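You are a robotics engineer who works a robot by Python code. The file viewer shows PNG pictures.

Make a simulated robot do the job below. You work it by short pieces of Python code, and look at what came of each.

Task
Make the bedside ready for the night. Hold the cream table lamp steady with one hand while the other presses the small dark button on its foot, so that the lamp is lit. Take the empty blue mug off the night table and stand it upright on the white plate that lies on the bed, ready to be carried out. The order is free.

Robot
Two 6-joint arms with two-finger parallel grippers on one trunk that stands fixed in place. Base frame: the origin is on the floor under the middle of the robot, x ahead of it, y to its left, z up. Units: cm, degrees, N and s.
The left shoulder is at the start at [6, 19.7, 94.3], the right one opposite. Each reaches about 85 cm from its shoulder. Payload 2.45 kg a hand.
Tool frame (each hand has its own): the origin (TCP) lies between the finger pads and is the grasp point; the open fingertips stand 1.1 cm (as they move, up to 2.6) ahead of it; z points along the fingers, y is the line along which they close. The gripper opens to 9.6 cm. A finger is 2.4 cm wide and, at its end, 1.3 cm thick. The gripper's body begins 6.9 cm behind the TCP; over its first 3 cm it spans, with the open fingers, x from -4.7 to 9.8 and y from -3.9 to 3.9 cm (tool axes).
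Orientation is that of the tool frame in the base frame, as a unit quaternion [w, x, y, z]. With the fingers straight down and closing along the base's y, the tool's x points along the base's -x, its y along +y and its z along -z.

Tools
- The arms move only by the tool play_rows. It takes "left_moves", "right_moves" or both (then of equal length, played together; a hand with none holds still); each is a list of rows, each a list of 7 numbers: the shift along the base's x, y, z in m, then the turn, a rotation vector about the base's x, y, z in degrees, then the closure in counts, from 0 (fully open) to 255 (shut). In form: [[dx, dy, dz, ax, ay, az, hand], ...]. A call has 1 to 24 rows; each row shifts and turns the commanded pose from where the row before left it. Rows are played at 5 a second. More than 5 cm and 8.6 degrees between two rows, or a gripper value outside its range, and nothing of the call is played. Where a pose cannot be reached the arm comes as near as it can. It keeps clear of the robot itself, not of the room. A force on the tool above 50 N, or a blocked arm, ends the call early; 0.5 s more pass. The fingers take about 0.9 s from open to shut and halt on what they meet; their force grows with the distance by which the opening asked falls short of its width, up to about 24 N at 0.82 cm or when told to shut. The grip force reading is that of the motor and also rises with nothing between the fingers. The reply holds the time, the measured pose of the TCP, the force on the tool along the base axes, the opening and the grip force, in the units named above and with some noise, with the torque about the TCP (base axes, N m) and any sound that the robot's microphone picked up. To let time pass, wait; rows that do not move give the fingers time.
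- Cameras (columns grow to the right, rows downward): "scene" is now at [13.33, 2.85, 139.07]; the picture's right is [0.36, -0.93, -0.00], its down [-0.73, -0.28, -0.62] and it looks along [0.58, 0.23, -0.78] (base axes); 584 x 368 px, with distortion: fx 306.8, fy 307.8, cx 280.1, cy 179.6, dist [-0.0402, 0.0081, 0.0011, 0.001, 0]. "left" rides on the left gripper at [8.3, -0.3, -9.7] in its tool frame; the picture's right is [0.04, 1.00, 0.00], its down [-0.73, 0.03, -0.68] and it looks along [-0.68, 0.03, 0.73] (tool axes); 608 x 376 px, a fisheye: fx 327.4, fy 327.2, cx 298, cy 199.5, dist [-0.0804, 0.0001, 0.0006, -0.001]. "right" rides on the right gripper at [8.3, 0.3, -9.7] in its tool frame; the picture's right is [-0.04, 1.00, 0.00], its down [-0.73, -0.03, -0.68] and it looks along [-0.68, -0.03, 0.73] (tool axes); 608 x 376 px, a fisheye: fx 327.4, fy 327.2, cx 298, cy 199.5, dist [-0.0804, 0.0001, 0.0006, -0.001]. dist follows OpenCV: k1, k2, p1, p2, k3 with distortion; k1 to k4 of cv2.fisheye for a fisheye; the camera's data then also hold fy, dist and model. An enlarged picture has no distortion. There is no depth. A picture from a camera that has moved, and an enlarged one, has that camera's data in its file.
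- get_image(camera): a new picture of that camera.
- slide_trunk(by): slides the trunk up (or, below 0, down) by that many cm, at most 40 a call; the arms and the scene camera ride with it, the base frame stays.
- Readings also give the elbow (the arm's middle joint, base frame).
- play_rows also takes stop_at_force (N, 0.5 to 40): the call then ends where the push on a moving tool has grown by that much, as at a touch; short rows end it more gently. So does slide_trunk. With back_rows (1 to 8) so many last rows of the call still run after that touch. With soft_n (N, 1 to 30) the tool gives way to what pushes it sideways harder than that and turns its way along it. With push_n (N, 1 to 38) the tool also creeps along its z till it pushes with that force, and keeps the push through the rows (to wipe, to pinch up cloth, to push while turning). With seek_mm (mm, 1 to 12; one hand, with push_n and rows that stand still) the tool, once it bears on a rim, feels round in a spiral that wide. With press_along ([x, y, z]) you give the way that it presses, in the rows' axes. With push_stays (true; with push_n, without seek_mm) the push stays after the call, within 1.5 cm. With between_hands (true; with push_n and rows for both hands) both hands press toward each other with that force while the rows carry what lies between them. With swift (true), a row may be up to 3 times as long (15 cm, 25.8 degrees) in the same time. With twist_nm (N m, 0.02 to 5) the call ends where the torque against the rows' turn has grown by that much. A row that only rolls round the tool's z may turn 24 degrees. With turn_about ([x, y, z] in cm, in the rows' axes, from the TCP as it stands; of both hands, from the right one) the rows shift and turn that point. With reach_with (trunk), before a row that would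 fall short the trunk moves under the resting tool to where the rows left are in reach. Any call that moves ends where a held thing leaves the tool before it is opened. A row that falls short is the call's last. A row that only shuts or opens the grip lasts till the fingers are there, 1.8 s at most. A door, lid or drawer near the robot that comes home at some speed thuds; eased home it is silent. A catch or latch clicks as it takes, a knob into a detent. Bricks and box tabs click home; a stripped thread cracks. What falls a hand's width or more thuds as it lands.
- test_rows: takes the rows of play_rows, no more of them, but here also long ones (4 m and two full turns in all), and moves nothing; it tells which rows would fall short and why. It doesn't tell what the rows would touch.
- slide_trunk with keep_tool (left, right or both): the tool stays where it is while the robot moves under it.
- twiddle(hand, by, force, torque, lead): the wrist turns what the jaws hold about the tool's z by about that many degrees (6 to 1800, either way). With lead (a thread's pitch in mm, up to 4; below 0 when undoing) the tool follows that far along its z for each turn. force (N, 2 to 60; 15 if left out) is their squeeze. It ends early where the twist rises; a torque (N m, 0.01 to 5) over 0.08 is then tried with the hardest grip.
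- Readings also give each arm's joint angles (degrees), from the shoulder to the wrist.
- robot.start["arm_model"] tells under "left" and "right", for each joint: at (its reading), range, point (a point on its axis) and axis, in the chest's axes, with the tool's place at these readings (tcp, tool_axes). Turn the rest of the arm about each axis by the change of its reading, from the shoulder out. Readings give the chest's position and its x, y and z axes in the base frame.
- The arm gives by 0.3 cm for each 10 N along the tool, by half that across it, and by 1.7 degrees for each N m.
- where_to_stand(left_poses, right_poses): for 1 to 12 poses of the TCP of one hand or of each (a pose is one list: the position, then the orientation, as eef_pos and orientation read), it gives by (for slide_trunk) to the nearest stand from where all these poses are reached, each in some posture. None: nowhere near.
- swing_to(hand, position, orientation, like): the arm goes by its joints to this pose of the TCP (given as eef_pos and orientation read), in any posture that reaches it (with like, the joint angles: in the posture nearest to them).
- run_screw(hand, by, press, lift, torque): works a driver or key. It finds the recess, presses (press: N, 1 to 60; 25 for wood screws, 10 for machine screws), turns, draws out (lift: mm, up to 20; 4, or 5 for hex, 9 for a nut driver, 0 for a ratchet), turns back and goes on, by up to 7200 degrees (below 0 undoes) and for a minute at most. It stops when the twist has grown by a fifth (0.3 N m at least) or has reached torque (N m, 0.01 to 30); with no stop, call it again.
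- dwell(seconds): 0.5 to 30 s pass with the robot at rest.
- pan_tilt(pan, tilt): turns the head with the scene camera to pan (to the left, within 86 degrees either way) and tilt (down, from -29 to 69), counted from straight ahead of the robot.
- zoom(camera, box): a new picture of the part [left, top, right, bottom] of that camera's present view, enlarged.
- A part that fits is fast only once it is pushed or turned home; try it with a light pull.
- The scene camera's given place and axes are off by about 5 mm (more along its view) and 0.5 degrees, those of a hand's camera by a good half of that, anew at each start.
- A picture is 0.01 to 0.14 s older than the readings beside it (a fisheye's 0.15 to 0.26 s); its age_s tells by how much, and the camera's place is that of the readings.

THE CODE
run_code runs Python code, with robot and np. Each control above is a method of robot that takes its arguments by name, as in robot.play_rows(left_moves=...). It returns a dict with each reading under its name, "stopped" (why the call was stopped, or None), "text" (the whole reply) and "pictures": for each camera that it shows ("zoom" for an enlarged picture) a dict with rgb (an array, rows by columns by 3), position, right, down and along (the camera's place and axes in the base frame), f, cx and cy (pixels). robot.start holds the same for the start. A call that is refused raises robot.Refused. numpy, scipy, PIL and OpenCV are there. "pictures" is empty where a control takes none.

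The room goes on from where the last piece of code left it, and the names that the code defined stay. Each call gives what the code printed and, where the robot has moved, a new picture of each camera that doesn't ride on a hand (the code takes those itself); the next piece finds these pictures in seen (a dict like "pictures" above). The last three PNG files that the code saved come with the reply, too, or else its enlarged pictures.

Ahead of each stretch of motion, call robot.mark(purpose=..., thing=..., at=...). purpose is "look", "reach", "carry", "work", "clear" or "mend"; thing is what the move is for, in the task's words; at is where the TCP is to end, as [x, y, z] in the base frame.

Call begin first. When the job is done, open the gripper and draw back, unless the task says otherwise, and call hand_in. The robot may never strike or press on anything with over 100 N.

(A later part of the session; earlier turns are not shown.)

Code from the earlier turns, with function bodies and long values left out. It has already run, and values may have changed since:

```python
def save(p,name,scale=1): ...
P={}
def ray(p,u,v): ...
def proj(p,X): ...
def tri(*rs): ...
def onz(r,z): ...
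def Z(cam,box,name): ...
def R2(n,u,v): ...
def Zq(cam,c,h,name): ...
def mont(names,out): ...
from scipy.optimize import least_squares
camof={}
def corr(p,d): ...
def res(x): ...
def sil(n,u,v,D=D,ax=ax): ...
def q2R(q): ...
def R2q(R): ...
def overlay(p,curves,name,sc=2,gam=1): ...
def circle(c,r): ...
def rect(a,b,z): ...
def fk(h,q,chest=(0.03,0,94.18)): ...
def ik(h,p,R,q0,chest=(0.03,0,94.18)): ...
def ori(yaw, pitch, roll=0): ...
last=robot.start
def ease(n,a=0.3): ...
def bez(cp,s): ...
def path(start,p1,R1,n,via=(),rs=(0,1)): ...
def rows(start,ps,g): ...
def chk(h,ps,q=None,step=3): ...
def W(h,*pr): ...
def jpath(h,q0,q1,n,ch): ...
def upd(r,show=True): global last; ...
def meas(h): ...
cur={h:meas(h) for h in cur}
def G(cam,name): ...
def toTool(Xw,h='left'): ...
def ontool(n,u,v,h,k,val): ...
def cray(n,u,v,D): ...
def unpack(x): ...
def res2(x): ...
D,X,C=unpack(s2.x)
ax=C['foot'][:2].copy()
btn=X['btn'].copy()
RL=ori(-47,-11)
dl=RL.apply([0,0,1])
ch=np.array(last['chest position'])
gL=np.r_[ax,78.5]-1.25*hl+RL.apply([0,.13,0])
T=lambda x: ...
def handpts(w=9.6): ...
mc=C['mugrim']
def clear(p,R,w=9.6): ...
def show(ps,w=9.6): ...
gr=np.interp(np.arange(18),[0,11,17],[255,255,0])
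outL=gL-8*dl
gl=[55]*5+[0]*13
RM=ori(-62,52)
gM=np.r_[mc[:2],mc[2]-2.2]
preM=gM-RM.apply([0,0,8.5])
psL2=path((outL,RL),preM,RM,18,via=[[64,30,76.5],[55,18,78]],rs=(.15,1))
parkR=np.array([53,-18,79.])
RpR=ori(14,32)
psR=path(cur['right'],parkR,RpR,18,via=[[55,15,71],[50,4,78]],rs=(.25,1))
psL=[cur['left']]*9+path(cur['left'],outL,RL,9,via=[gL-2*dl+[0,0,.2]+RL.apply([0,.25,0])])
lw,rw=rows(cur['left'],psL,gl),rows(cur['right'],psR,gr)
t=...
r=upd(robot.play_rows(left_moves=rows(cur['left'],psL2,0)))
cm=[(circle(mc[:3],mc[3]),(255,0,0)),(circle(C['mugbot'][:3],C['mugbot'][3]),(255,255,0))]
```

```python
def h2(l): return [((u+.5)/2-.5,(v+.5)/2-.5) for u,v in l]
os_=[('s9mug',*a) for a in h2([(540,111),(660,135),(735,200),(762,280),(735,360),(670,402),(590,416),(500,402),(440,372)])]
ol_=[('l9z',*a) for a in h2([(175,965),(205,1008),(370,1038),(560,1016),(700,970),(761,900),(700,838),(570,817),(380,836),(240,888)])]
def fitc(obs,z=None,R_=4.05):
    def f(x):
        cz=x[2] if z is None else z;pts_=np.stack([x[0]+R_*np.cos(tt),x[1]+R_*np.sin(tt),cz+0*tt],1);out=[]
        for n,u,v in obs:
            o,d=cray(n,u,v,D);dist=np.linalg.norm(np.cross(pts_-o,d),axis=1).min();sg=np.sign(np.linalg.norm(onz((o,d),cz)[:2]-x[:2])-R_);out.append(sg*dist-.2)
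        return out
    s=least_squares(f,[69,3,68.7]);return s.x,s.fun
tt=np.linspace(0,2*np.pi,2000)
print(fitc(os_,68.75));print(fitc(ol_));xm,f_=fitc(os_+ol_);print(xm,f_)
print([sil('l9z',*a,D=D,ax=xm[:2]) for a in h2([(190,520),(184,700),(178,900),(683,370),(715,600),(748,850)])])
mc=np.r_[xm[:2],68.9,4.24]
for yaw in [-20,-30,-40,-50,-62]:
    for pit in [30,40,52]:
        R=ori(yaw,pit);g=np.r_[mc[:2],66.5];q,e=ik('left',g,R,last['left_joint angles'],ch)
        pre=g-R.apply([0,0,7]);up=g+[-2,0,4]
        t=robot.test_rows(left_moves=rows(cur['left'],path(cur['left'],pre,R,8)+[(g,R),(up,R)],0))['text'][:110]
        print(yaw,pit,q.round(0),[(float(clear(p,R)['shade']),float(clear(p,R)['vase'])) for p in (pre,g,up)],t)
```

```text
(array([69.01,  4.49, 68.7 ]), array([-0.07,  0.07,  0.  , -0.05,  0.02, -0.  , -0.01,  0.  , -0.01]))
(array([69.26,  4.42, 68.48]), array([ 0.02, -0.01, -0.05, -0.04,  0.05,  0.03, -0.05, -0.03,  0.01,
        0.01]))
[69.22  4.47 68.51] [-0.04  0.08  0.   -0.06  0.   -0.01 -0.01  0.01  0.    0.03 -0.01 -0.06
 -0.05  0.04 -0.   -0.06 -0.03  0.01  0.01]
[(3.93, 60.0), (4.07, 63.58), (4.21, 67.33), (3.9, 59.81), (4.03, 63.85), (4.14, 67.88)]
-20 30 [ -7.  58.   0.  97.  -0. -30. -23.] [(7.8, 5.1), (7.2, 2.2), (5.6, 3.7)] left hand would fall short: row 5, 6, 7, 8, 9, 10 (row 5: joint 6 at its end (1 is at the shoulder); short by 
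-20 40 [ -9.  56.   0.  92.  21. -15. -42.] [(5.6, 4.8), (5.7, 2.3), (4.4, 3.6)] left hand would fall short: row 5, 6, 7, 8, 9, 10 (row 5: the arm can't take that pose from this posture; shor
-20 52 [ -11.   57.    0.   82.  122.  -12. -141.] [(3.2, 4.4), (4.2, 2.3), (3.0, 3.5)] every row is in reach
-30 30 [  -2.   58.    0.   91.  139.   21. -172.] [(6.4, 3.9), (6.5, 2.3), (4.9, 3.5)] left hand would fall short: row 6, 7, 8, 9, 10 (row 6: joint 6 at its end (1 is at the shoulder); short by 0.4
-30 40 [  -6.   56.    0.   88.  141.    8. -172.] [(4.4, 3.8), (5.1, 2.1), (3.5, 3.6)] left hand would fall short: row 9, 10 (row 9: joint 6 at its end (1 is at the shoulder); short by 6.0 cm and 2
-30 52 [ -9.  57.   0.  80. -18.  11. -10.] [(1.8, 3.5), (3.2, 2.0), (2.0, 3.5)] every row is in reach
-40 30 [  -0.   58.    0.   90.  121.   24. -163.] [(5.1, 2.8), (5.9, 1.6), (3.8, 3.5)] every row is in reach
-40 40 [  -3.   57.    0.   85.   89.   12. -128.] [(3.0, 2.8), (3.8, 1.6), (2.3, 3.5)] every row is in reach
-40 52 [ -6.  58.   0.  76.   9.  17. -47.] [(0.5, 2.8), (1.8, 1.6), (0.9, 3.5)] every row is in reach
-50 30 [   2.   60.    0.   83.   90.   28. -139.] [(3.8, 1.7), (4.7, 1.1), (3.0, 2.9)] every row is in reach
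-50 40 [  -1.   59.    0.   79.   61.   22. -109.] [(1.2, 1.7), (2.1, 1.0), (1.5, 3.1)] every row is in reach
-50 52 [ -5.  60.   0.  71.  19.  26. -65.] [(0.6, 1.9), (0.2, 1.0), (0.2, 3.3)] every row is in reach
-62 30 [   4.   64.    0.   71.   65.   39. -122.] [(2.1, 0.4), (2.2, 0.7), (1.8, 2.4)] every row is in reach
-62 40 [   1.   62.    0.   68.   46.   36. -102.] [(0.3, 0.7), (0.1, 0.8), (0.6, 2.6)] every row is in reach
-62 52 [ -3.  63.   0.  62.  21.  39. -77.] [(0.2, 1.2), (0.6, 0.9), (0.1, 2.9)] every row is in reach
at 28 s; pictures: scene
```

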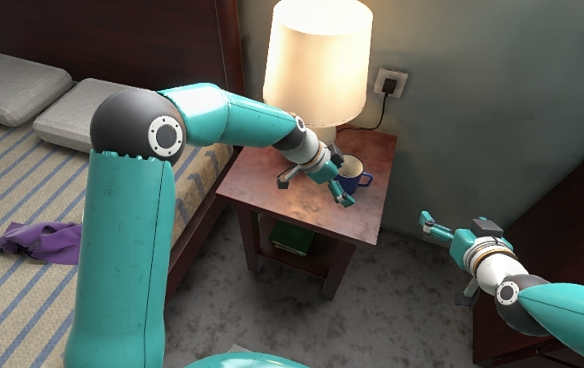

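```python
# handle's outer top corner: first from two views at the old place, then at the new
hc,e=tri(cray('zr_mug',90,358,D),cray('s7mug',889/2,425/2,D));print(hc,e,np.degrees(np.arctan2(*(hc[:2]-C['mugrim'][:2])[::-1])))
for n,uv,c in [('s7mug',(889/2,425/2),C['mugrim'][:2]),('s9mug',(847/2,392/2),np.array([69.01,4.49]))]:
    h_=onz(cray(n,*uv,D),hc[2]);print(n,h_,np.degrees(np.arctan2(*(h_[:2]-c)[::-1])))
RM=ori(-40,30);hm=np.array([np.cos(np.radians(-40)),np.sin(np.radians(-40)),0])
gM=np.r_[mc[:2],65.8]-.2*hm;preM=gM-RM.apply([0,0,9.5])
q0,_=ik('left',*cur['left'],last['left_joint angles'],ch);q1,e=ik('left',preM,RM,[0,50,0,100,-55,-25,15],ch);print(q0,q1,e)
psM=jpath('left',q0,q1,12,ch);show(psM+path((preM,RM),gM,RM,8))
print(robot.test_rows(left_moves=rows(cur['left'],psM+path((preM,RM),gM,RM,8),0))['text'])
```

```text
[60.9  -6.53 67.84] [0.02, 0.02] -97.25541106299124
s7mug [60.9  -6.51 67.84] -97.25375529693986
s9mug [68.33 -1.92 67.84] -96.0545193598482
[ -6.26  41.24   0.    94.55  26.18  28.05 -80.31] [  4.45  43.65   0.   108.3  -58.24 -28.19  11.73] 2.629524151902557e-13
0 [59.5  5.1 72.8] {'vase': 9.0, 'shade': 5.5, 'btn': 10.4, 'mug': 3.0, 'tab': 11.0}
1 [60.1  6.8 71.7] {'vase': 7.5, 'shade': 4.8, 'btn': 8.7, 'mug': 3.1, 'tab': 9.7}
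2 [61.   8.9 70.6] {'vase': 5.6, 'shade': 4.1, 'btn': 6.1, 'mug': 3.3, 'tab': 8.2}
3 [62.1 10.9 69.7] {'vase': 3.7, 'shade': 3.8, 'btn': 3.8, 'mug': 4.7, 'tab': 7.1}
4 [63.1 12.4 69.3] {'vase': 2.4, 'shade': 3.7, 'btn': 2.3, 'mug': 4.6, 'tab': 6.4}
5 [64.  13.2 69.2] {'vase': 1.7, 'shade': 3.8, 'btn': 1.6, 'mug': 3.9, 'tab': 6.1}
6 [64.5 13.4 69.3] {'vase': 1.3, 'shade': 4.0, 'btn': 1.2, 'mug': 3.3, 'tab': 6.2}
7 [64.8 13.1 69.6] {'vase': 1.3, 'shade': 4.2, 'btn': 0.9, 'mug': 2.9, 'tab': 6.6}
8 [64.5 12.2 69.9] {'vase': 1.7, 'shade': 4.5, 'btn': 1.2, 'mug': 2.8, 'tab': 7.3}
9 [63.8 11.1 70.3] {'vase': 2.5, 'shade': 5.1, 'btn': 2.5, 'mug': 3.4, 'tab': 7.1}
10 [63.1 10.2 70.5] {'vase': 3.4, 'shade': 5.6, 'btn': 3.8, 'mug': 4.3, 'tab': 6.7}
11 [62.8  9.9 70.5] {'vase': 3.8, 'shade': 5.8, 'btn': 4.3, 'mug': 4.7, 'tab': 6.6}
12 [63.1  9.6 70.3] {'vase': 3.5, 'shade': 5.8, 'btn': 4.3, 'mug': 4.3, 'tab': 6.4}
13 [63.9  8.9 69.7] {'vase': 3.0, 'shade': 5.7, 'btn': 4.3, 'mug': 3.2, 'tab': 5.8}
14 [64.9  8.1 68.9] {'vase': 2.5, 'shade': 5.7, 'btn': 3.7, 'mug': 2.1, 'tab': 5.0}
15 [65.9  7.2 68.2] {'vase': 2.2, 'shade': 5.7, 'btn': 3.6, 'mug': 1.3, 'tab': 4.3}
16 [66.9  6.4 67.4] {'vase': 2.2, 'shade': 5.8, 'btn': 4.1, 'mug': 0.8, 'tab': 3.5}
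17 [67.9  5.6 66.7] {'vase': 1.9, 'shade': 6.1, 'btn': 5.0, 'mug': 0.6, 'tab': 2.7}
18 [68.8  4.9 66. ] {'vase': 1.6, 'shade': 6.4, 'btn': 6.0, 'mug': 0.6, 'tab': 2.1}
19 [69.1  4.6 65.8] {'vase': 1.5, 'shade': 6.6, 'btn': 6.4, 'mug': 0.6, 'tab': 1.9}
every row is in reach
at 28 s; pictures: scene
```

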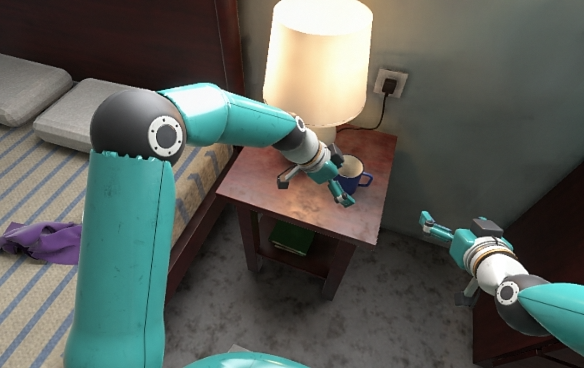

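```python
def wpath(h,q0,q1,n,via=()):
    p0=fk(h,q0,ch)[0];p1=fk(h,q1,ch)[0];out=[];qs=[]
    for s in ease(n):
        q=np.array(q0)*(1-s)+np.array(q1)*s;p=bez([p0,*via,p1],s)
        def f(x):
            qq=q.copy();qq[[0,1,3]]=x;return fk(h,qq,ch)[0]-p
        q[[0,1,3]]=least_squares(f,q[[0,1,3]]).x;out.append(fk(h,q,ch)[:2]);qs.append(q)
    return out,np.array(qs)
RM=ori(-36,31);hm=np.array([np.cos(np.radians(-36)),np.sin(np.radians(-36)),0])
gM=np.r_[mc[:2],65.8]-.25*hm;preM=gM-RM.apply([0,0,9])
q1,e=ik('left',preM,RM,[0,50,0,100,-55,-25,15],ch)
psM,qs=wpath('left',q0,q1,12,via=[[60,7.8,72]]);print(qs.round(0));show(psM+path((preM,RM),gM,RM,8))
t=robot.test_rows(left_moves=rows(cur['left'],psM+path((preM,RM),gM,RM,8),0))['text'];print(t)
```

```text
[[ -7.  41.   0.  95.  25.  27. -78.]
 [ -7.  40.   0.  97.  20.  23. -73.]
 [ -8.  39.   0.  99.  13.  18. -65.]
 [ -9.  39.   0. 102.   6.  12. -56.]
 [ -8.  39.   0. 105.  -2.   6. -48.]
 [ -8.  39.   0. 107.  -9.   1. -39.]
 [ -6.  39.   0. 109. -17.  -5. -30.]
 [ -5.  40.   0. 110. -25. -11. -21.]
 [ -2.  41.   0. 111. -32. -17. -12.]
 [ -0.  42.   0. 111. -39. -22.  -4.]
 [  1.  43.   0. 110. -43. -26.   1.]
 [  2.  44.   0. 110. -45. -27.   3.]]
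0 [59.3  4.7 73.2] {'vase': 9.5, 'shade': 5.7, 'btn': 11.0, 'mug': 3.2, 'tab': 11.3}
1 [59.4  5.1 73. ] {'vase': 9.2, 'shade': 5.5, 'btn': 10.8, 'mug': 3.4, 'tab': 11.0}
2 [59.6  5.6 72.8] {'vase': 8.7, 'shade': 5.4, 'btn': 10.0, 'mug': 3.9, 'tab': 10.4}
3 [59.9  6.2 72.5] {'vase': 8.2, 'shade': 5.3, 'btn': 9.3, 'mug': 4.3, 'tab': 9.9}
4 [60.2  6.8 72.2] {'vase': 7.7, 'shade': 5.3, 'btn': 8.5, 'mug': 4.4, 'tab': 9.4}
5 [60.5  7.3 71.9] {'vase': 7.2, 'shade': 5.4, 'btn': 7.8, 'mug': 4.5, 'tab': 9.0}
6 [60.9  7.8 71.6] {'vase': 6.7, 'shade': 5.7, 'btn': 7.1, 'mug': 4.5, 'tab': 8.7}
7 [61.4  8.2 71.3] {'vase': 6.1, 'shade': 5.9, 'btn': 6.4, 'mug': 4.5, 'tab': 8.5}
8 [61.8  8.6 71. ] {'vase': 5.5, 'shade': 6.0, 'btn': 5.7, 'mug': 4.5, 'tab': 8.5}
9 [62.3  8.9 70.7] {'vase': 4.8, 'shade': 6.1, 'btn': 5.2, 'mug': 4.4, 'tab': 7.9}
10 [62.7  9.1 70.5] {'vase': 4.3, 'shade': 6.2, 'btn': 4.9, 'mug': 4.3, 'tab': 7.1}
11 [62.8  9.2 70.4] {'vase': 4.1, 'shade': 6.2, 'btn': 4.8, 'mug': 4.3, 'tab': 6.8}
12 [63.1  8.9 70.2] {'vase': 3.9, 'shade': 6.1, 'btn': 4.9, 'mug': 3.9, 'tab': 6.5}
13 [63.9  8.3 69.6] {'vase': 3.3, 'shade': 6.0, 'btn': 5.0, 'mug': 2.9, 'tab': 5.9}
14 [64.9  7.6 68.9] {'vase': 2.8, 'shade': 6.0, 'btn': 4.3, 'mug': 1.9, 'tab': 5.2}
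15 [65.9  6.9 68.1] {'vase': 2.4, 'shade': 6.0, 'btn': 4.1, 'mug': 1.2, 'tab': 4.5}
16 [66.9  6.2 67.4] {'vase': 2.3, 'shade': 6.0, 'btn': 4.4, 'mug': 0.7, 'tab': 3.7}
17 [67.9  5.4 66.6] {'vase': 2.3, 'shade': 6.2, 'btn': 5.1, 'mug': 0.6, 'tab': 3.0}
18 [68.7  4.8 66. ] {'vase': 1.9, 'shade': 6.5, 'btn': 5.8, 'mug': 0.6, 'tab': 2.4}
19 [69.   4.6 65.8] {'vase': 1.8, 'shade': 6.7, 'btn': 6.2, 'mug': 0.6, 'tab': 2.1}
every row is in reach
at 28 s; pictures: scene
```

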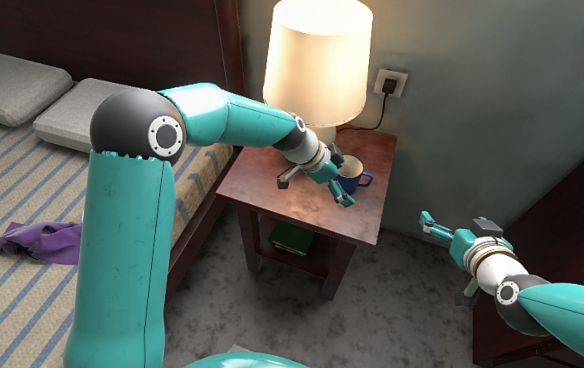

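```python
robot.mark(purpose='reach',thing='empty blue mug',at=[float(a) for a in preM])
r=upd(robot.play_rows(left_moves=rows(cur['left'],psM,0)));print(r['stopped'],preM)
cur['left']=psM[-1]
G('left','l10');Zq('left',(295,160),130,'l10z');camof['l10z']='l'
cm=[(circle([*mc[:2],68.6],mc[3]),(255,0,0)),(circle([*mc[:2],60.3],3.85),(255,255,0))]
overlay(corr(P['l10z'],D['l']),cm,'b.png');save(P['l10'],'l10.png',2);print(P['l10z']['position'],cur['left'][0]+RM.apply([8.3,-.3,-9.7]))
```

```text
clock: 30.8
left_eef_pos: [62.67, 9.28, 70.48]
left_orientation: [0.468, 0.266, 0.829, -0.15]
left_ft_force: [0.1, 0.9, 0.3]
left_ft_torque: [-0.01, -0.04, -0.01]
left_width: 9.61
left_grasp_force: 0.1
left_joint angles: [1.8, 42.8, 0.0, 110.9, -43.8, -26.7, 2.3]
left_elbow: [31.45, 27.96, 104.9]
right_eef_pos: [53.04, -17.69, 79.07]
right_orientation: [0.482, -0.106, 0.868, 0.06]
right_ft_force: [0.7, -0.2, -0.7]
right_ft_torque: [0.03, -0.04, -0.01]
right_width: 9.62
right_grasp_force: 0.0
right_joint angles: [0.5, 16.4, 0.0, 137.3, -2.5, -29.3, -22.4]
right_elbow: [18.94, -30.67, 113.47]
left joints allow a turn about the tool's z of: [170.0, -170.0]
trunk travel left (down, up): [-31.8, 27.2]
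chest position: [0.02, 0.01, 84.19]
chest axes: [[1.0, 0.0, -0.0007], [0.0, 1.0, 0.0], [0.0007, 0.0, 1.0]]
head pan, tilt: [21.4, 51.4]
None [62.78  9.15 70.44]
[52.23 16.3  68.48] [52.42 16.31 68.32]
at 31 s; pictures: scene, b.png, l10.png
```

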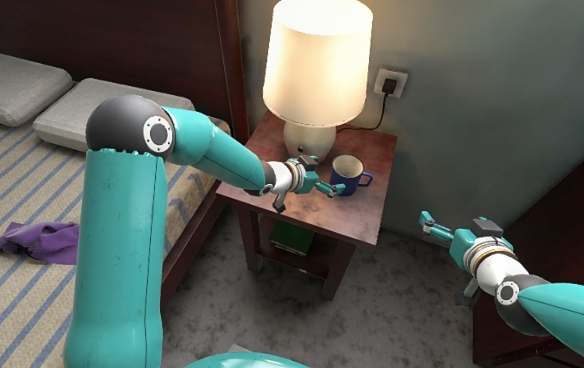

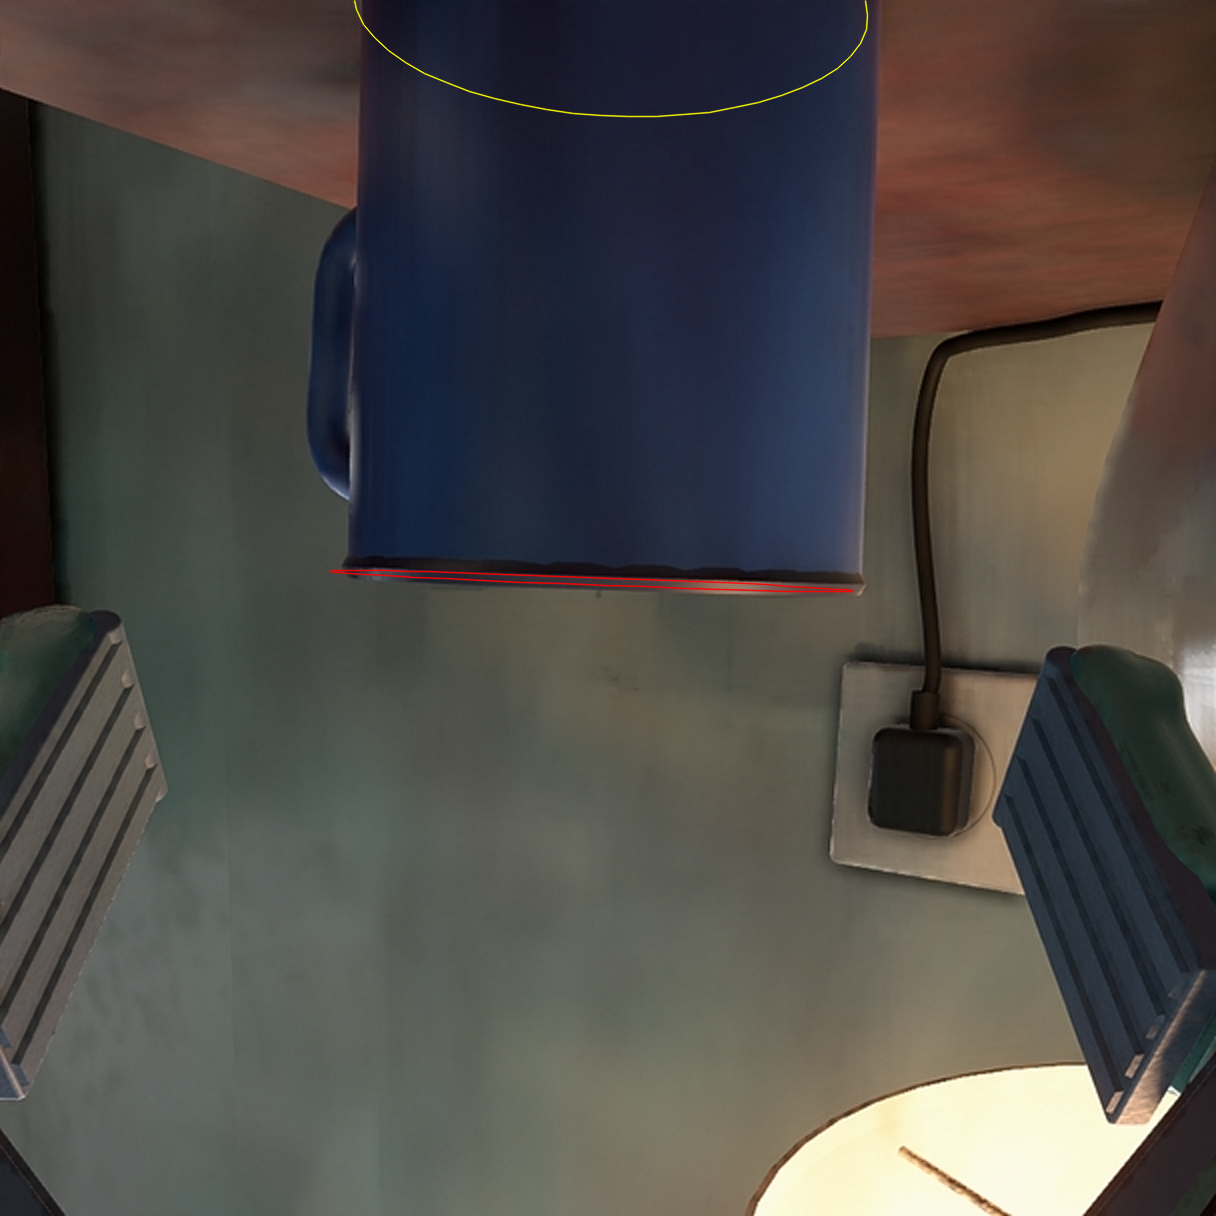

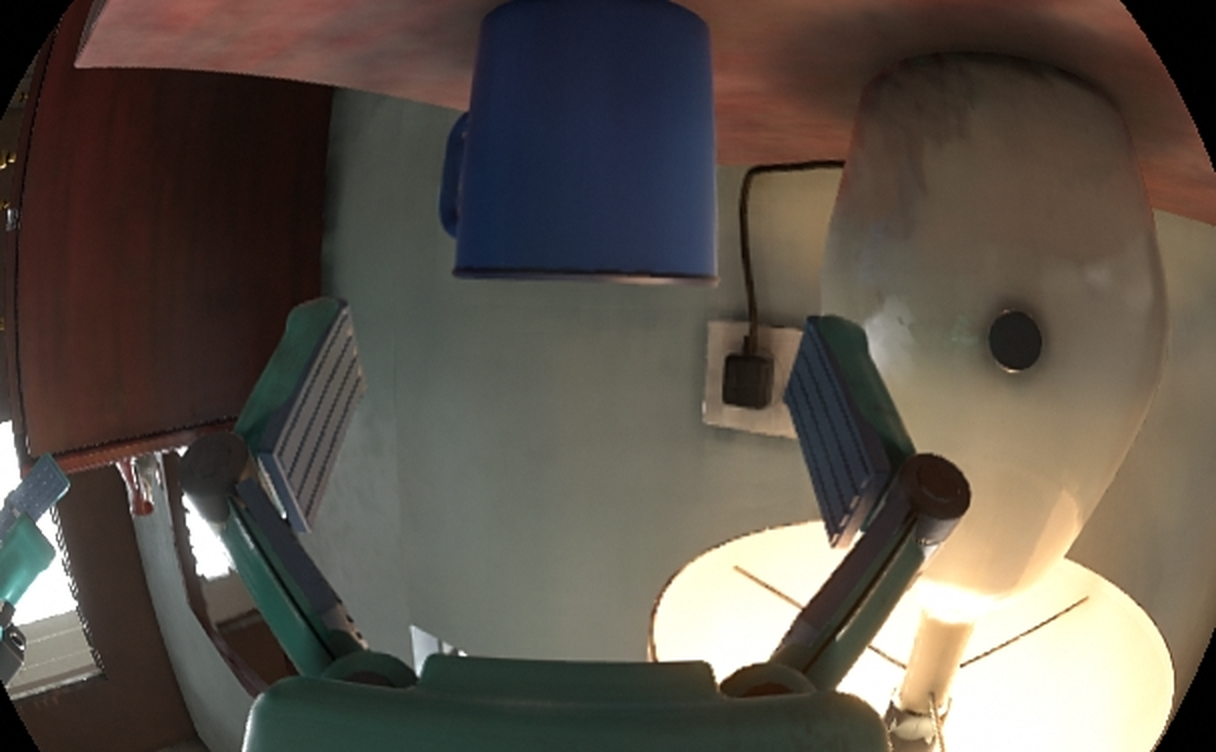

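```python
gM=gM+RM.apply([0,.17,0])+.1*hm
robot.mark(purpose='reach',thing='empty blue mug',at=[float(a) for a in gM])
ps=path(cur['left'],gM,RM,12)
r=upd(robot.play_rows(left_moves=rows(cur['left'],ps,0),stop_at_force=4),False);print(r['stopped'],r['left_eef_pos'],r['left_ft_force'],gM)
cur['left']=ps[-1] if not r['stopped'] else (meas('left')[0],RM)
save(G('left','l11'),'l11.png',2)
if not r['stopped']:
    r=upd(robot.play_rows(left_moves=[[0]*6+[g] for g in (30,60,80,80)]))
    save(G('left','l12'),'l12.png',2);Zq('scene',(340,175),40,'s12');save(P['s12'],'s12.png',2)
```

```text
None [69.06, 4.84, 65.91] [-0.1, -0.1, 0.3] [69.2  4.7 65.8]
clock: 36.6
left_eef_pos: [69.04, 4.83, 65.89]
left_orientation: [0.467, 0.267, 0.83, -0.149]
left_ft_force: [-0.4, -0.5, -0.4]
left_mean force: [-0.3, -0.11, -0.06]
left_ft_torque: [-0.03, -0.08, -0.02]
left_width: 8.11
left_grasp_force: 23.7
left_joint angles: [-1.6, 57.3, 0.0, 92.1, -45.1, -22.4, 6.9]
left_elbow: [35.9, 24.19, 99.03]
right_eef_pos: [53.03, -17.69, 79.08]
right_orientation: [0.482, -0.106, 0.868, 0.06]
right_ft_force: [-0.1, 0.2, 0.9]
right_mean force: [-0.05, -0.41, -0.02]
right_ft_torque: [0.0, 0.0, 0.02]
right_width: 9.62
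right_grasp_force: 0.0
right_joint angles: [0.5, 16.4, 0.0, 137.3, -2.5, -29.3, -22.4]
right_elbow: [18.94, -30.67, 113.47]
left joints allow a turn about the tool's z of: [180.0, -160.0]
trunk travel left (down, up): [-31.8, 27.2]
chest position: [0.01, 0.01, 84.2]
chest axes: [[1.0, 0.0, -0.0006], [0.0, 1.0, 0.0], [0.0006, 0.0, 1.0]]
head pan, tilt: [21.4, 51.4]
at 37 s; pictures: scene, l11.png, l12.png, s12.png
```

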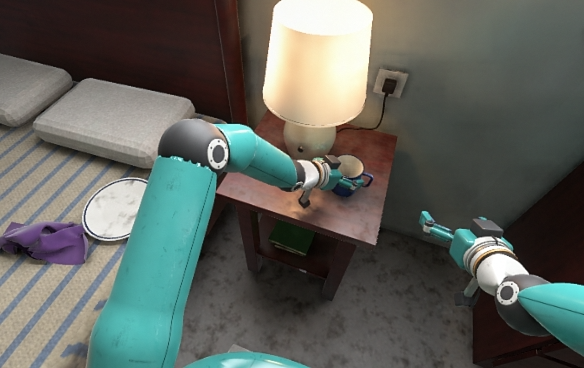

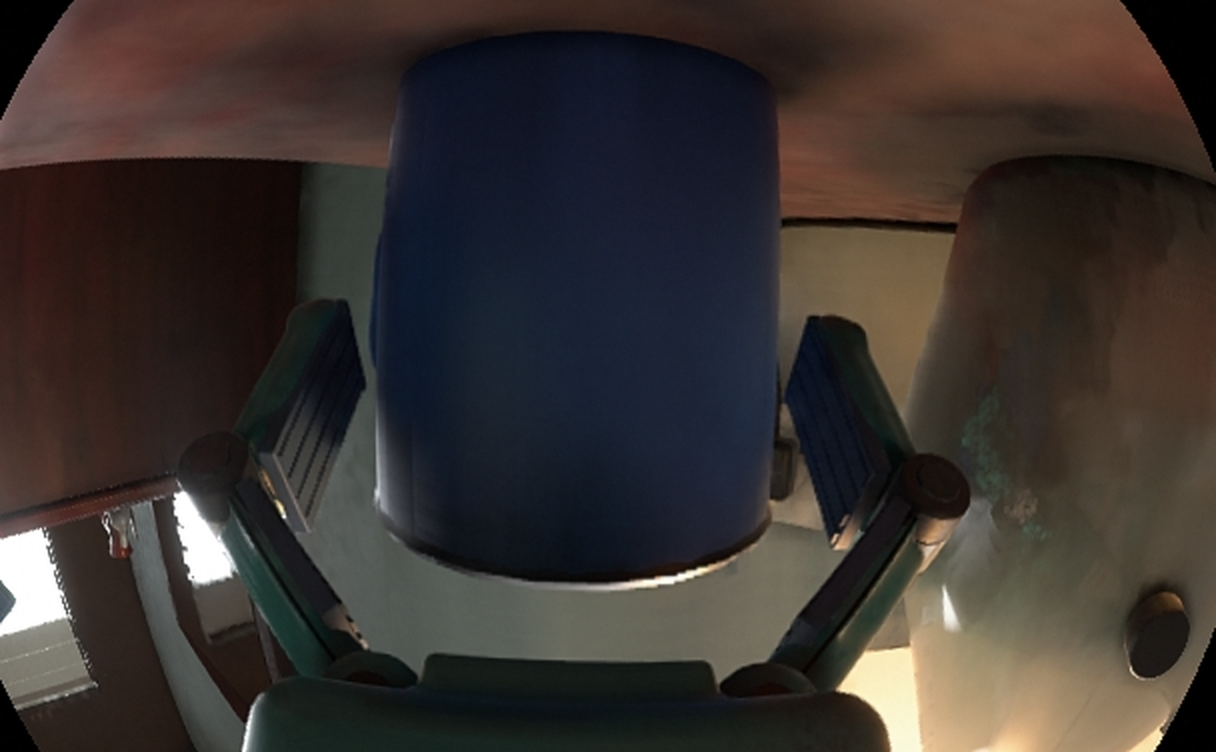

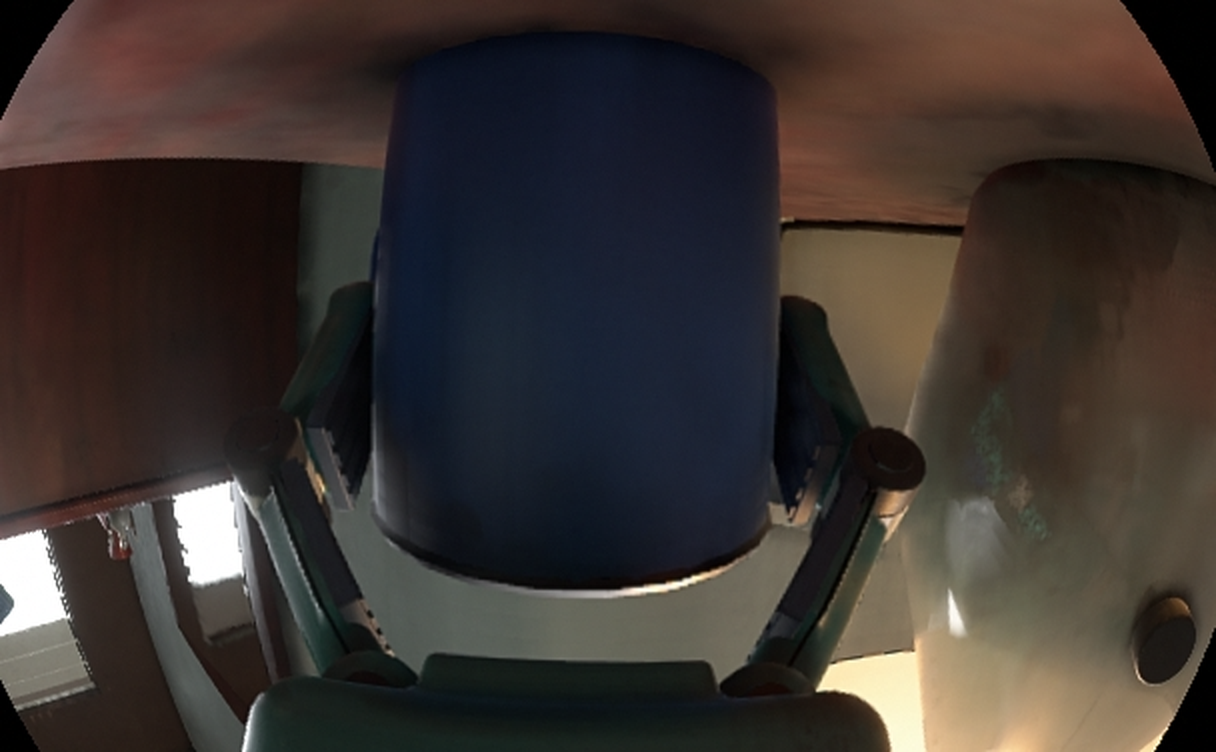

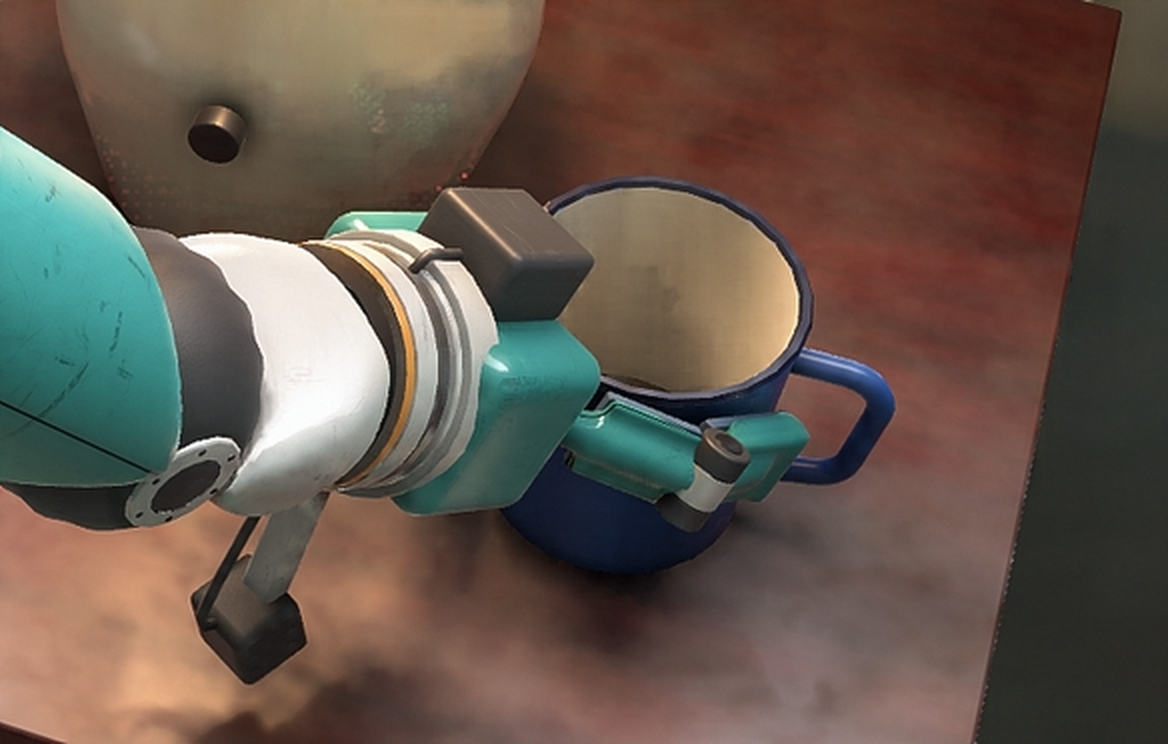

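```python
Zq('scene',(100,212),48,'s13');camof['s13']='s'
pc=C['plate']
overlay(corr(P['s13'],D['s']),[(circle(pc[:3],pc[3]),(255,0,0)),([pc[:3]],(255,0,0))],'a.png')
print('cloth',[onz(cray('s0',u,v,D),53) for u,v in [(102,278),(104,255),(97,240),(20,262)]],'pillow',onz(cray('l0',470,181,D),54))
RP=ori(45,31);abv=np.r_[pc[:2],63.5]
psC=path(cur['left'],abv,RP,24,via=[[64,6,76],[50,10,73],[52,40,75],[44,60,75]],rs=(.08,1))
mc_keep=mc.copy()
for i,(p,R) in enumerate(psC):
    hd=p+(R*RM.inv()).apply([-.7,-7.2,0])
    c=clear(p,R,8.2);print(i,p.round(1),'vase',c['vase'],'shade',c['shade'],'low',c['tab'],'mug-btn',round(np.linalg.norm((p-btn)[:2])-4.3,1),'mug-vase',round(np.linalg.norm(p[:2]-ax)-11.9,1),'handle',round(np.linalg.norm(hd[:2]-ax)-8.7,1))
chk('left',psC+[(abv-[0,0,7],RP)])
print(robot.test_rows(left_moves=rows(cur['left'],psC[1::2]+[(abv-[0,0,7],RP)],80))['text'])
rw=np.array(rows(cur['left'],psC,80));print(np.linalg.norm(rw[:,:3],axis=1).max(),np.linalg.norm(rw[:,3:6],axis=1).max())
```

```text
cloth [array([25.08, 61.84, 53.  ]), array([31.04, 66.17, 53.  ]), array([34.27, 71.71, 53.  ]), array([19.65, 88.75, 53.  ])] pillow [57.92 63.77 54.  ]
0 [69.   4.7 66.2] vase 2.3 shade 6.3 low 2.5 mug-btn 8.8 mug-vase 4.0 handle 13.8
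1 [68.3  4.9 67.2] vase 2.8 shade 5.6 low 3.6 mug-btn 8.7 mug-vase 4.2 handle 13.9
2 [67.1  5.3 68.7] vase 3.6 shade 5.2 low 5.1 mug-btn 8.4 mug-vase 4.7 handle 14.2
3 [65.1  6.2 70.4] vase 4.3 shade 5.3 low 6.7 mug-btn 8.1 mug-vase 5.4 handle 14.4
4 [62.7  7.9 71.7] vase 5.4 shade 6.0 low 8.0 mug-btn 7.6 mug-vase 6.3 handle 14.3
5 [60.3 10.4 72.6] vase 7.1 shade 7.4 low 9.0 mug-btn 7.4 mug-vase 7.3 handle 13.9
6 [58.1 13.5 73.2] vase 9.2 shade 8.7 low 9.6 mug-btn 7.7 mug-vase 8.4 handle 13.4
7 [56.3 17.  73.6] vase 11.8 shade 9.7 low 9.9 mug-btn 8.8 mug-vase 9.8 handle 12.9
8 [54.8 20.5 73.8] vase 14.5 shade 11.3 low 10.1 mug-btn 10.5 mug-vase 11.5 handle 12.8
9 [53.5 24.2 73.9] vase 16.4 shade 12.8 low 10.2 mug-btn 12.8 mug-vase 13.5 handle 13.1
10 [52.3 27.9 73.9] vase 17.6 shade 13.8 low 10.2 mug-btn 15.5 mug-vase 15.7 handle 14.0
11 [51.3 31.7 73.8] vase 19.1 shade 15.1 low 10.2 mug-btn 18.5 mug-vase 18.2 handle 15.5
12 [50.3 35.4 73.7] vase 21.1 shade 16.9 low 10.1 mug-btn 21.6 mug-vase 20.9 handle 17.5
13 [49.4 39.2 73.5] vase 23.4 shade 19.2 low 9.8 mug-btn 25.0 mug-vase 23.8 handle 20.0
14 [48.5 43.  73.2] vase 26.0 shade 21.8 low 9.5 mug-btn 28.4 mug-vase 26.9 handle 22.9
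15 [47.6 46.7 72.7] vase 29.0 shade 24.8 low 9.1 mug-btn 31.9 mug-vase 30.1 handle 26.1
16 [46.7 50.5 72.1] vase 32.1 shade 28.1 low 8.4 mug-btn 35.4 mug-vase 33.4 handle 29.5
17 [45.8 54.1 71.2] vase 35.3 shade 31.1 low 7.5 mug-btn 39.0 mug-vase 36.6 handle 33.0
18 [44.9 57.4 69.9] vase 38.5 shade 34.0 low 6.3 mug-btn 42.2 mug-vase 39.7 handle 36.4
19 [44.1 60.1 68.4] vase 40.7 shade 36.7 low 4.7 mug-btn 44.9 mug-vase 42.3 handle 39.3
20 [43.5 62.  66.6] vase 42.3 shade 38.9 low 3.0 mug-btn 46.9 mug-vase 44.2 handle 41.5
21 [43.1 63.1 65. ] vase 43.4 shade 40.4 low 1.4 mug-btn 48.0 mug-vase 45.3 handle 42.8
22 [42.9 63.6 63.9] vase 43.9 shade 41.2 low 0.2 mug-btn 48.6 mug-vase 45.8 handle 43.4
23 [42.9 63.8 63.5] vase 44.0 shade 41.5 low -0.2 mug-btn 48.7 mug-vase 45.9 handle 43.6
0 [69.   4.7 66.2] [ -2.  57.   0.  92. -46. -23.   7.] 0.0 elb [36. 24. 99.] wr [54. 16. 78.] cam [59.1 11.9 62.1]
3 [65.1  6.2 70.4] [ -2.  47.   0. 104. -40. -24.   2.] 0.0 elb [ 33.  26. 104.] wr [50. 17. 82.] cam [55.1 13.3 66.3]
6 [58.1 13.5 73.2] [  2.  33.   0. 126. -16. -33. -16.] 0.0 elb [ 27.  29. 109.] wr [41. 21. 85.] cam [46.8 18.2 69.1]
9 [53.5 24.2 73.9] [ 13.  24.   0. 137. -12. -40. -19.] 0.0 elb [ 22.  33. 110.] wr [35. 27. 85.] cam [41.3 26.  69.8]
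12 [50.3 35.4 73.7] [ 27.  19.   0. 139. -13. -41. -17.] 0.0 elb [ 19.  36. 111.] wr [31. 34. 85.] cam [38.1 34.2 69.6]
15 [47.6 46.7 72.7] [ 39.  19.   0. 133. -15. -40. -13.] 0.0 elb [ 17.  39. 110.] wr [30. 40. 84.] cam [36.  42.6 68.7]
18 [44.9 57.4 69.9] [ 49.  25.   0. 124. -12. -40. -11.] 0.0 elb [ 17.  42. 107.] wr [29. 47. 81.] cam [34.6 50.6 65.9]
21 [43.1 63.1 65. ] [ 53.  34.   0. 116.  -6. -43. -12.] 0.0 elb [ 19.  45. 103.] wr [29. 50. 76.] cam [34.1 54.8 60.9]
24 [42.9 63.8 56.5] [ 56.  48.   0. 109.  -6. -51. -12.] 0.0 elb [21. 48. 95.] wr [29. 50. 68.] cam [34.2 55.1 52.4]
every row is in reach
0.03893259490830738 4.691318774961792
at 37 s; pictures: scene, a.png
```

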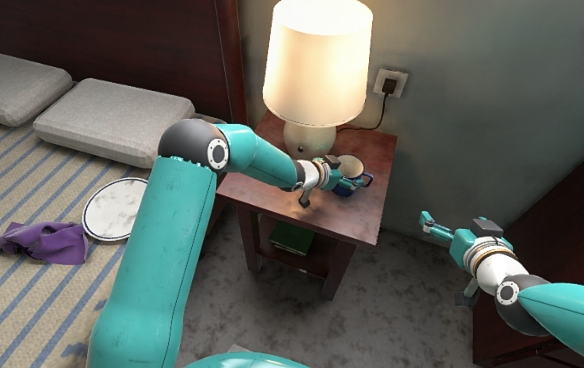

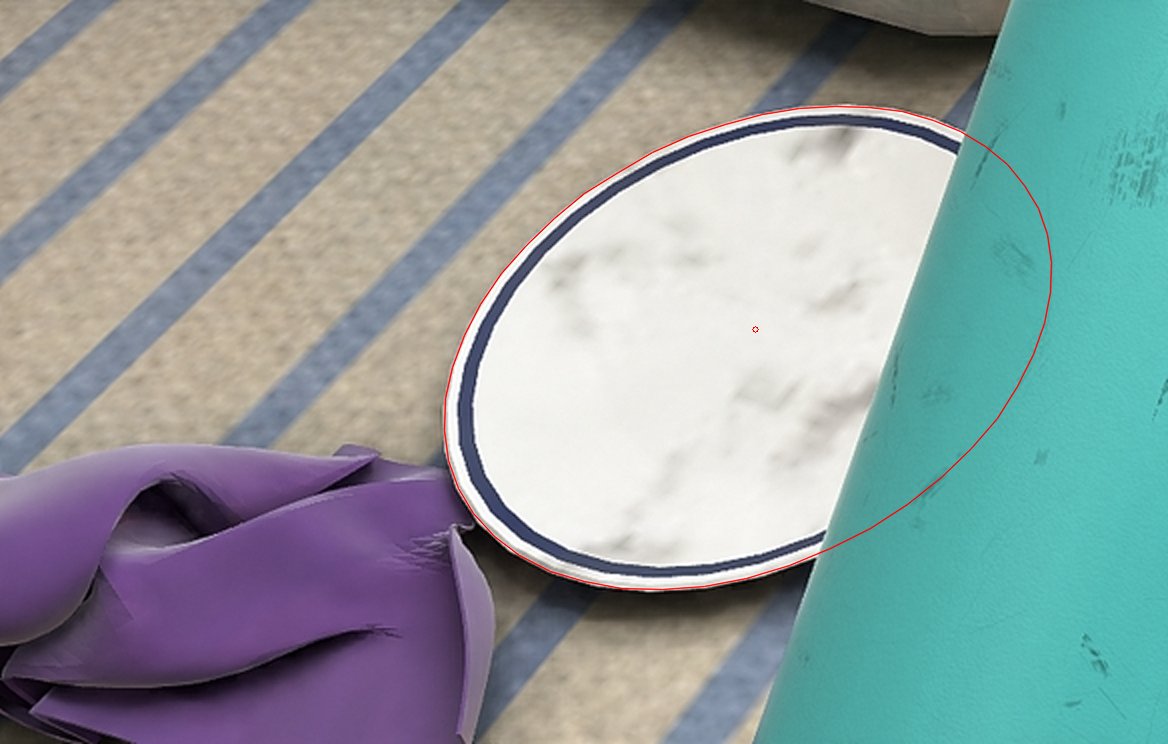

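```python
robot.mark(purpose='carry',thing='empty blue mug to the white plate on the bed',at=[float(pc[0]),float(pc[1]),58.0])
r=upd(robot.play_rows(left_moves=rows(cur['left'],psC,80)));print(r['stopped'],abv)
cur['left']=psC[-1] if not r['stopped'] else meas('left')
Zq('scene',(105,200),48,'s14');camof['s14']='s';G('left','l14')
cp=[(circle(pc[:3],pc[3]),(255,0,0)),([pc[:3]],(255,0,0))]
overlay(corr(P['s14'],D['s']),cp,'a.png');overlay(corr(P['l14'],D['l']),cp,'b.png')
```

```text
clock: 41.8
left_eef_pos: [42.62, 64.07, 63.38]
left_orientation: [0.452, -0.337, 0.804, 0.189]
left_ft_force: [0.6, 0.0, -1.4]
left_ft_torque: [0.01, -0.02, 0.0]
left_width: 8.11
left_grasp_force: 23.9
left_joint angles: [54.0, 35.9, 0.0, 114.5, -3.5, -44.4, -12.6]
left_elbow: [19.09, 45.28, 101.67]
right_eef_pos: [53.04, -17.68, 79.07]
right_orientation: [0.482, -0.107, 0.868, 0.06]
right_ft_force: [0.9, 0.5, -0.5]
right_ft_torque: [0.01, -0.01, 0.06]
right_width: 9.62
right_grasp_force: 0.1
right_joint angles: [0.5, 16.4, 0.0, 137.3, -2.5, -29.3, -22.4]
right_elbow: [18.94, -30.67, 113.47]
left joints allow a turn about the tool's z of: [160.0, -180.0]
trunk travel left (down, up): [-31.8, 27.2]
chest position: [0.02, 0.02, 84.19]
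chest axes: [[1.0, 0.0, -0.0007], [0.0, 1.0, -0.0001], [0.0007, 0.0001, 1.0]]
head pan, tilt: [21.4, 51.4]
None [42.9  63.79 63.5 ]
at 42 s; pictures: scene, a.png, b.png
```

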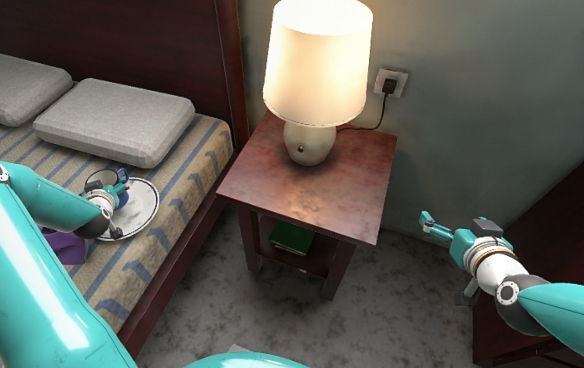

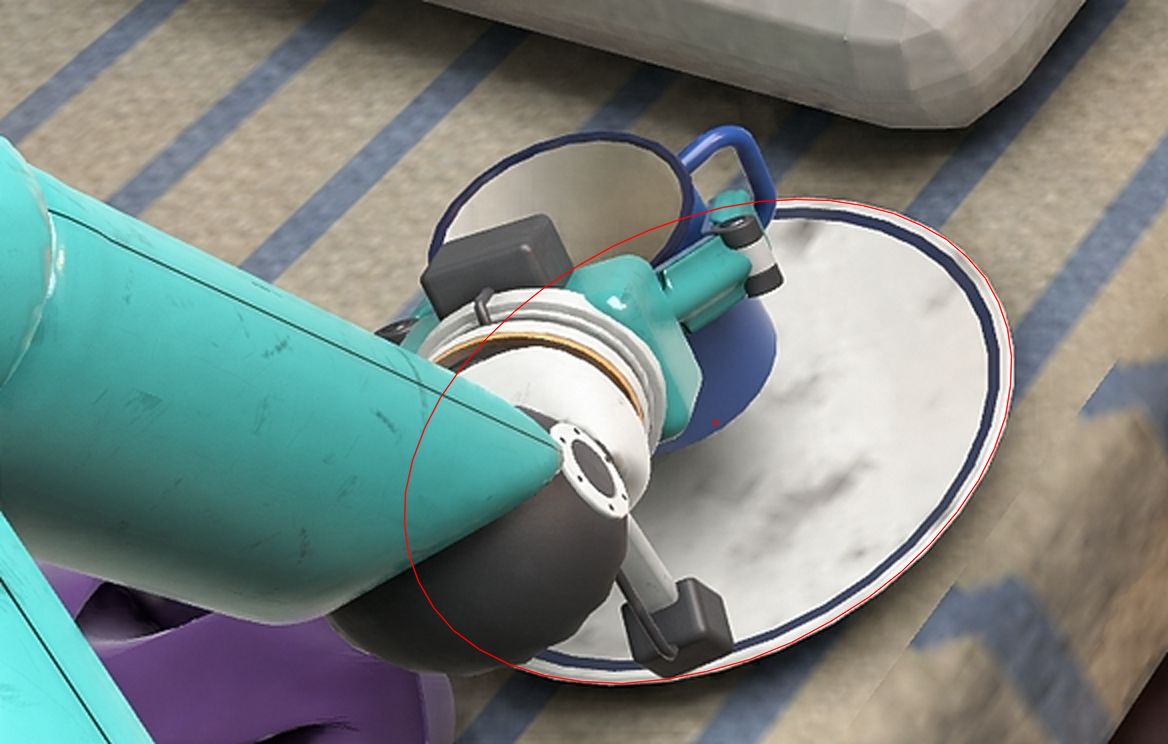

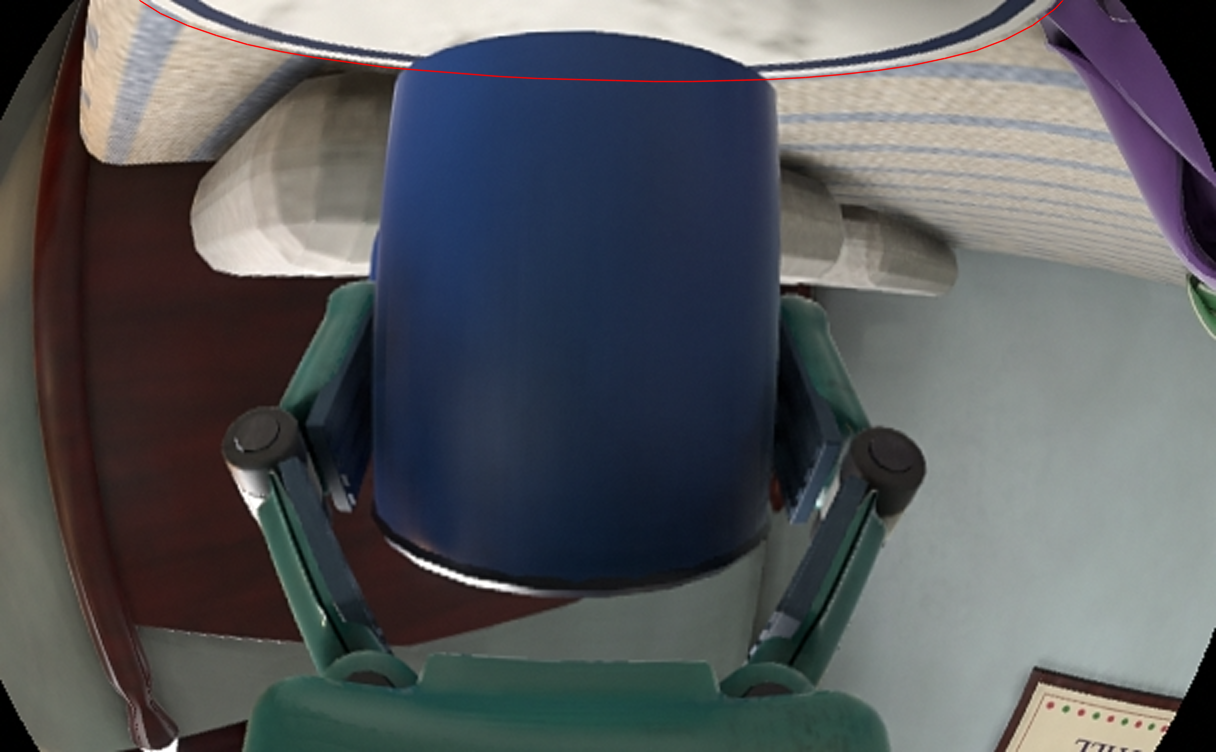

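```python
dz=[.3,.45,.5,.5,.5,.5,.5,.45,.4,.35,.3]+[.22]*12
r=upd(robot.play_rows(left_moves=[[0,0,-d/100,0,0,0,80] for d in dz],stop_at_force=3.5));print(r['stopped'])
cur['left']=(meas('left')[0],RP)
Zq('scene',(112,208),48,'s15');camof['s15']='s';G('left','l15')
overlay(corr(P['s15'],D['s']),cp,'a.png');save(P['l15'],'b.png',2)
```

```text
clock: 45.1
left_eef_pos: [42.62, 64.06, 58.62]
left_orientation: [0.453, -0.337, 0.803, 0.191]
left_ft_force: [-0.2, 0.8, 1.1]
left_ft_torque: [0.07, 0.02, -0.04]
left_width: 8.11
left_grasp_force: 23.2
left_joint angles: [55.3, 43.7, 0.0, 111.2, -5.0, -49.1, -12.3]
left_elbow: [20.46, 47.23, 97.43]
right_eef_pos: [53.02, -17.69, 79.07]
right_orientation: [0.482, -0.106, 0.868, 0.06]
right_ft_force: [0.4, -0.1, 0.1]
right_ft_torque: [0.03, -0.02, -0.03]
right_width: 9.62
right_grasp_force: 0.0
right_joint angles: [0.5, 16.4, 0.0, 137.3, -2.5, -29.3, -22.4]
right_elbow: [18.94, -30.67, 113.47]
left joints allow a turn about the tool's z of: [160.0, -180.0]
trunk travel left (down, up): [-31.8, 27.2]
chest position: [-0.0, 0.01, 84.19]
chest axes: [[1.0, 0.0, -0.0005], [0.0, 1.0, 0.0], [0.0005, 0.0, 1.0]]
head pan, tilt: [21.4, 51.4]
stopped in row 14 (left hand): the force on the tool changed by as much as was asked; the commanded pose now lies on the row's line, as far along as the tool got
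stopped in row 14 (left hand): the force on the tool changed by as much as was asked; the commanded pose now lies on the row's line, as far along as the tool got
at 45 s; pictures: scene, a.png, b.png
```

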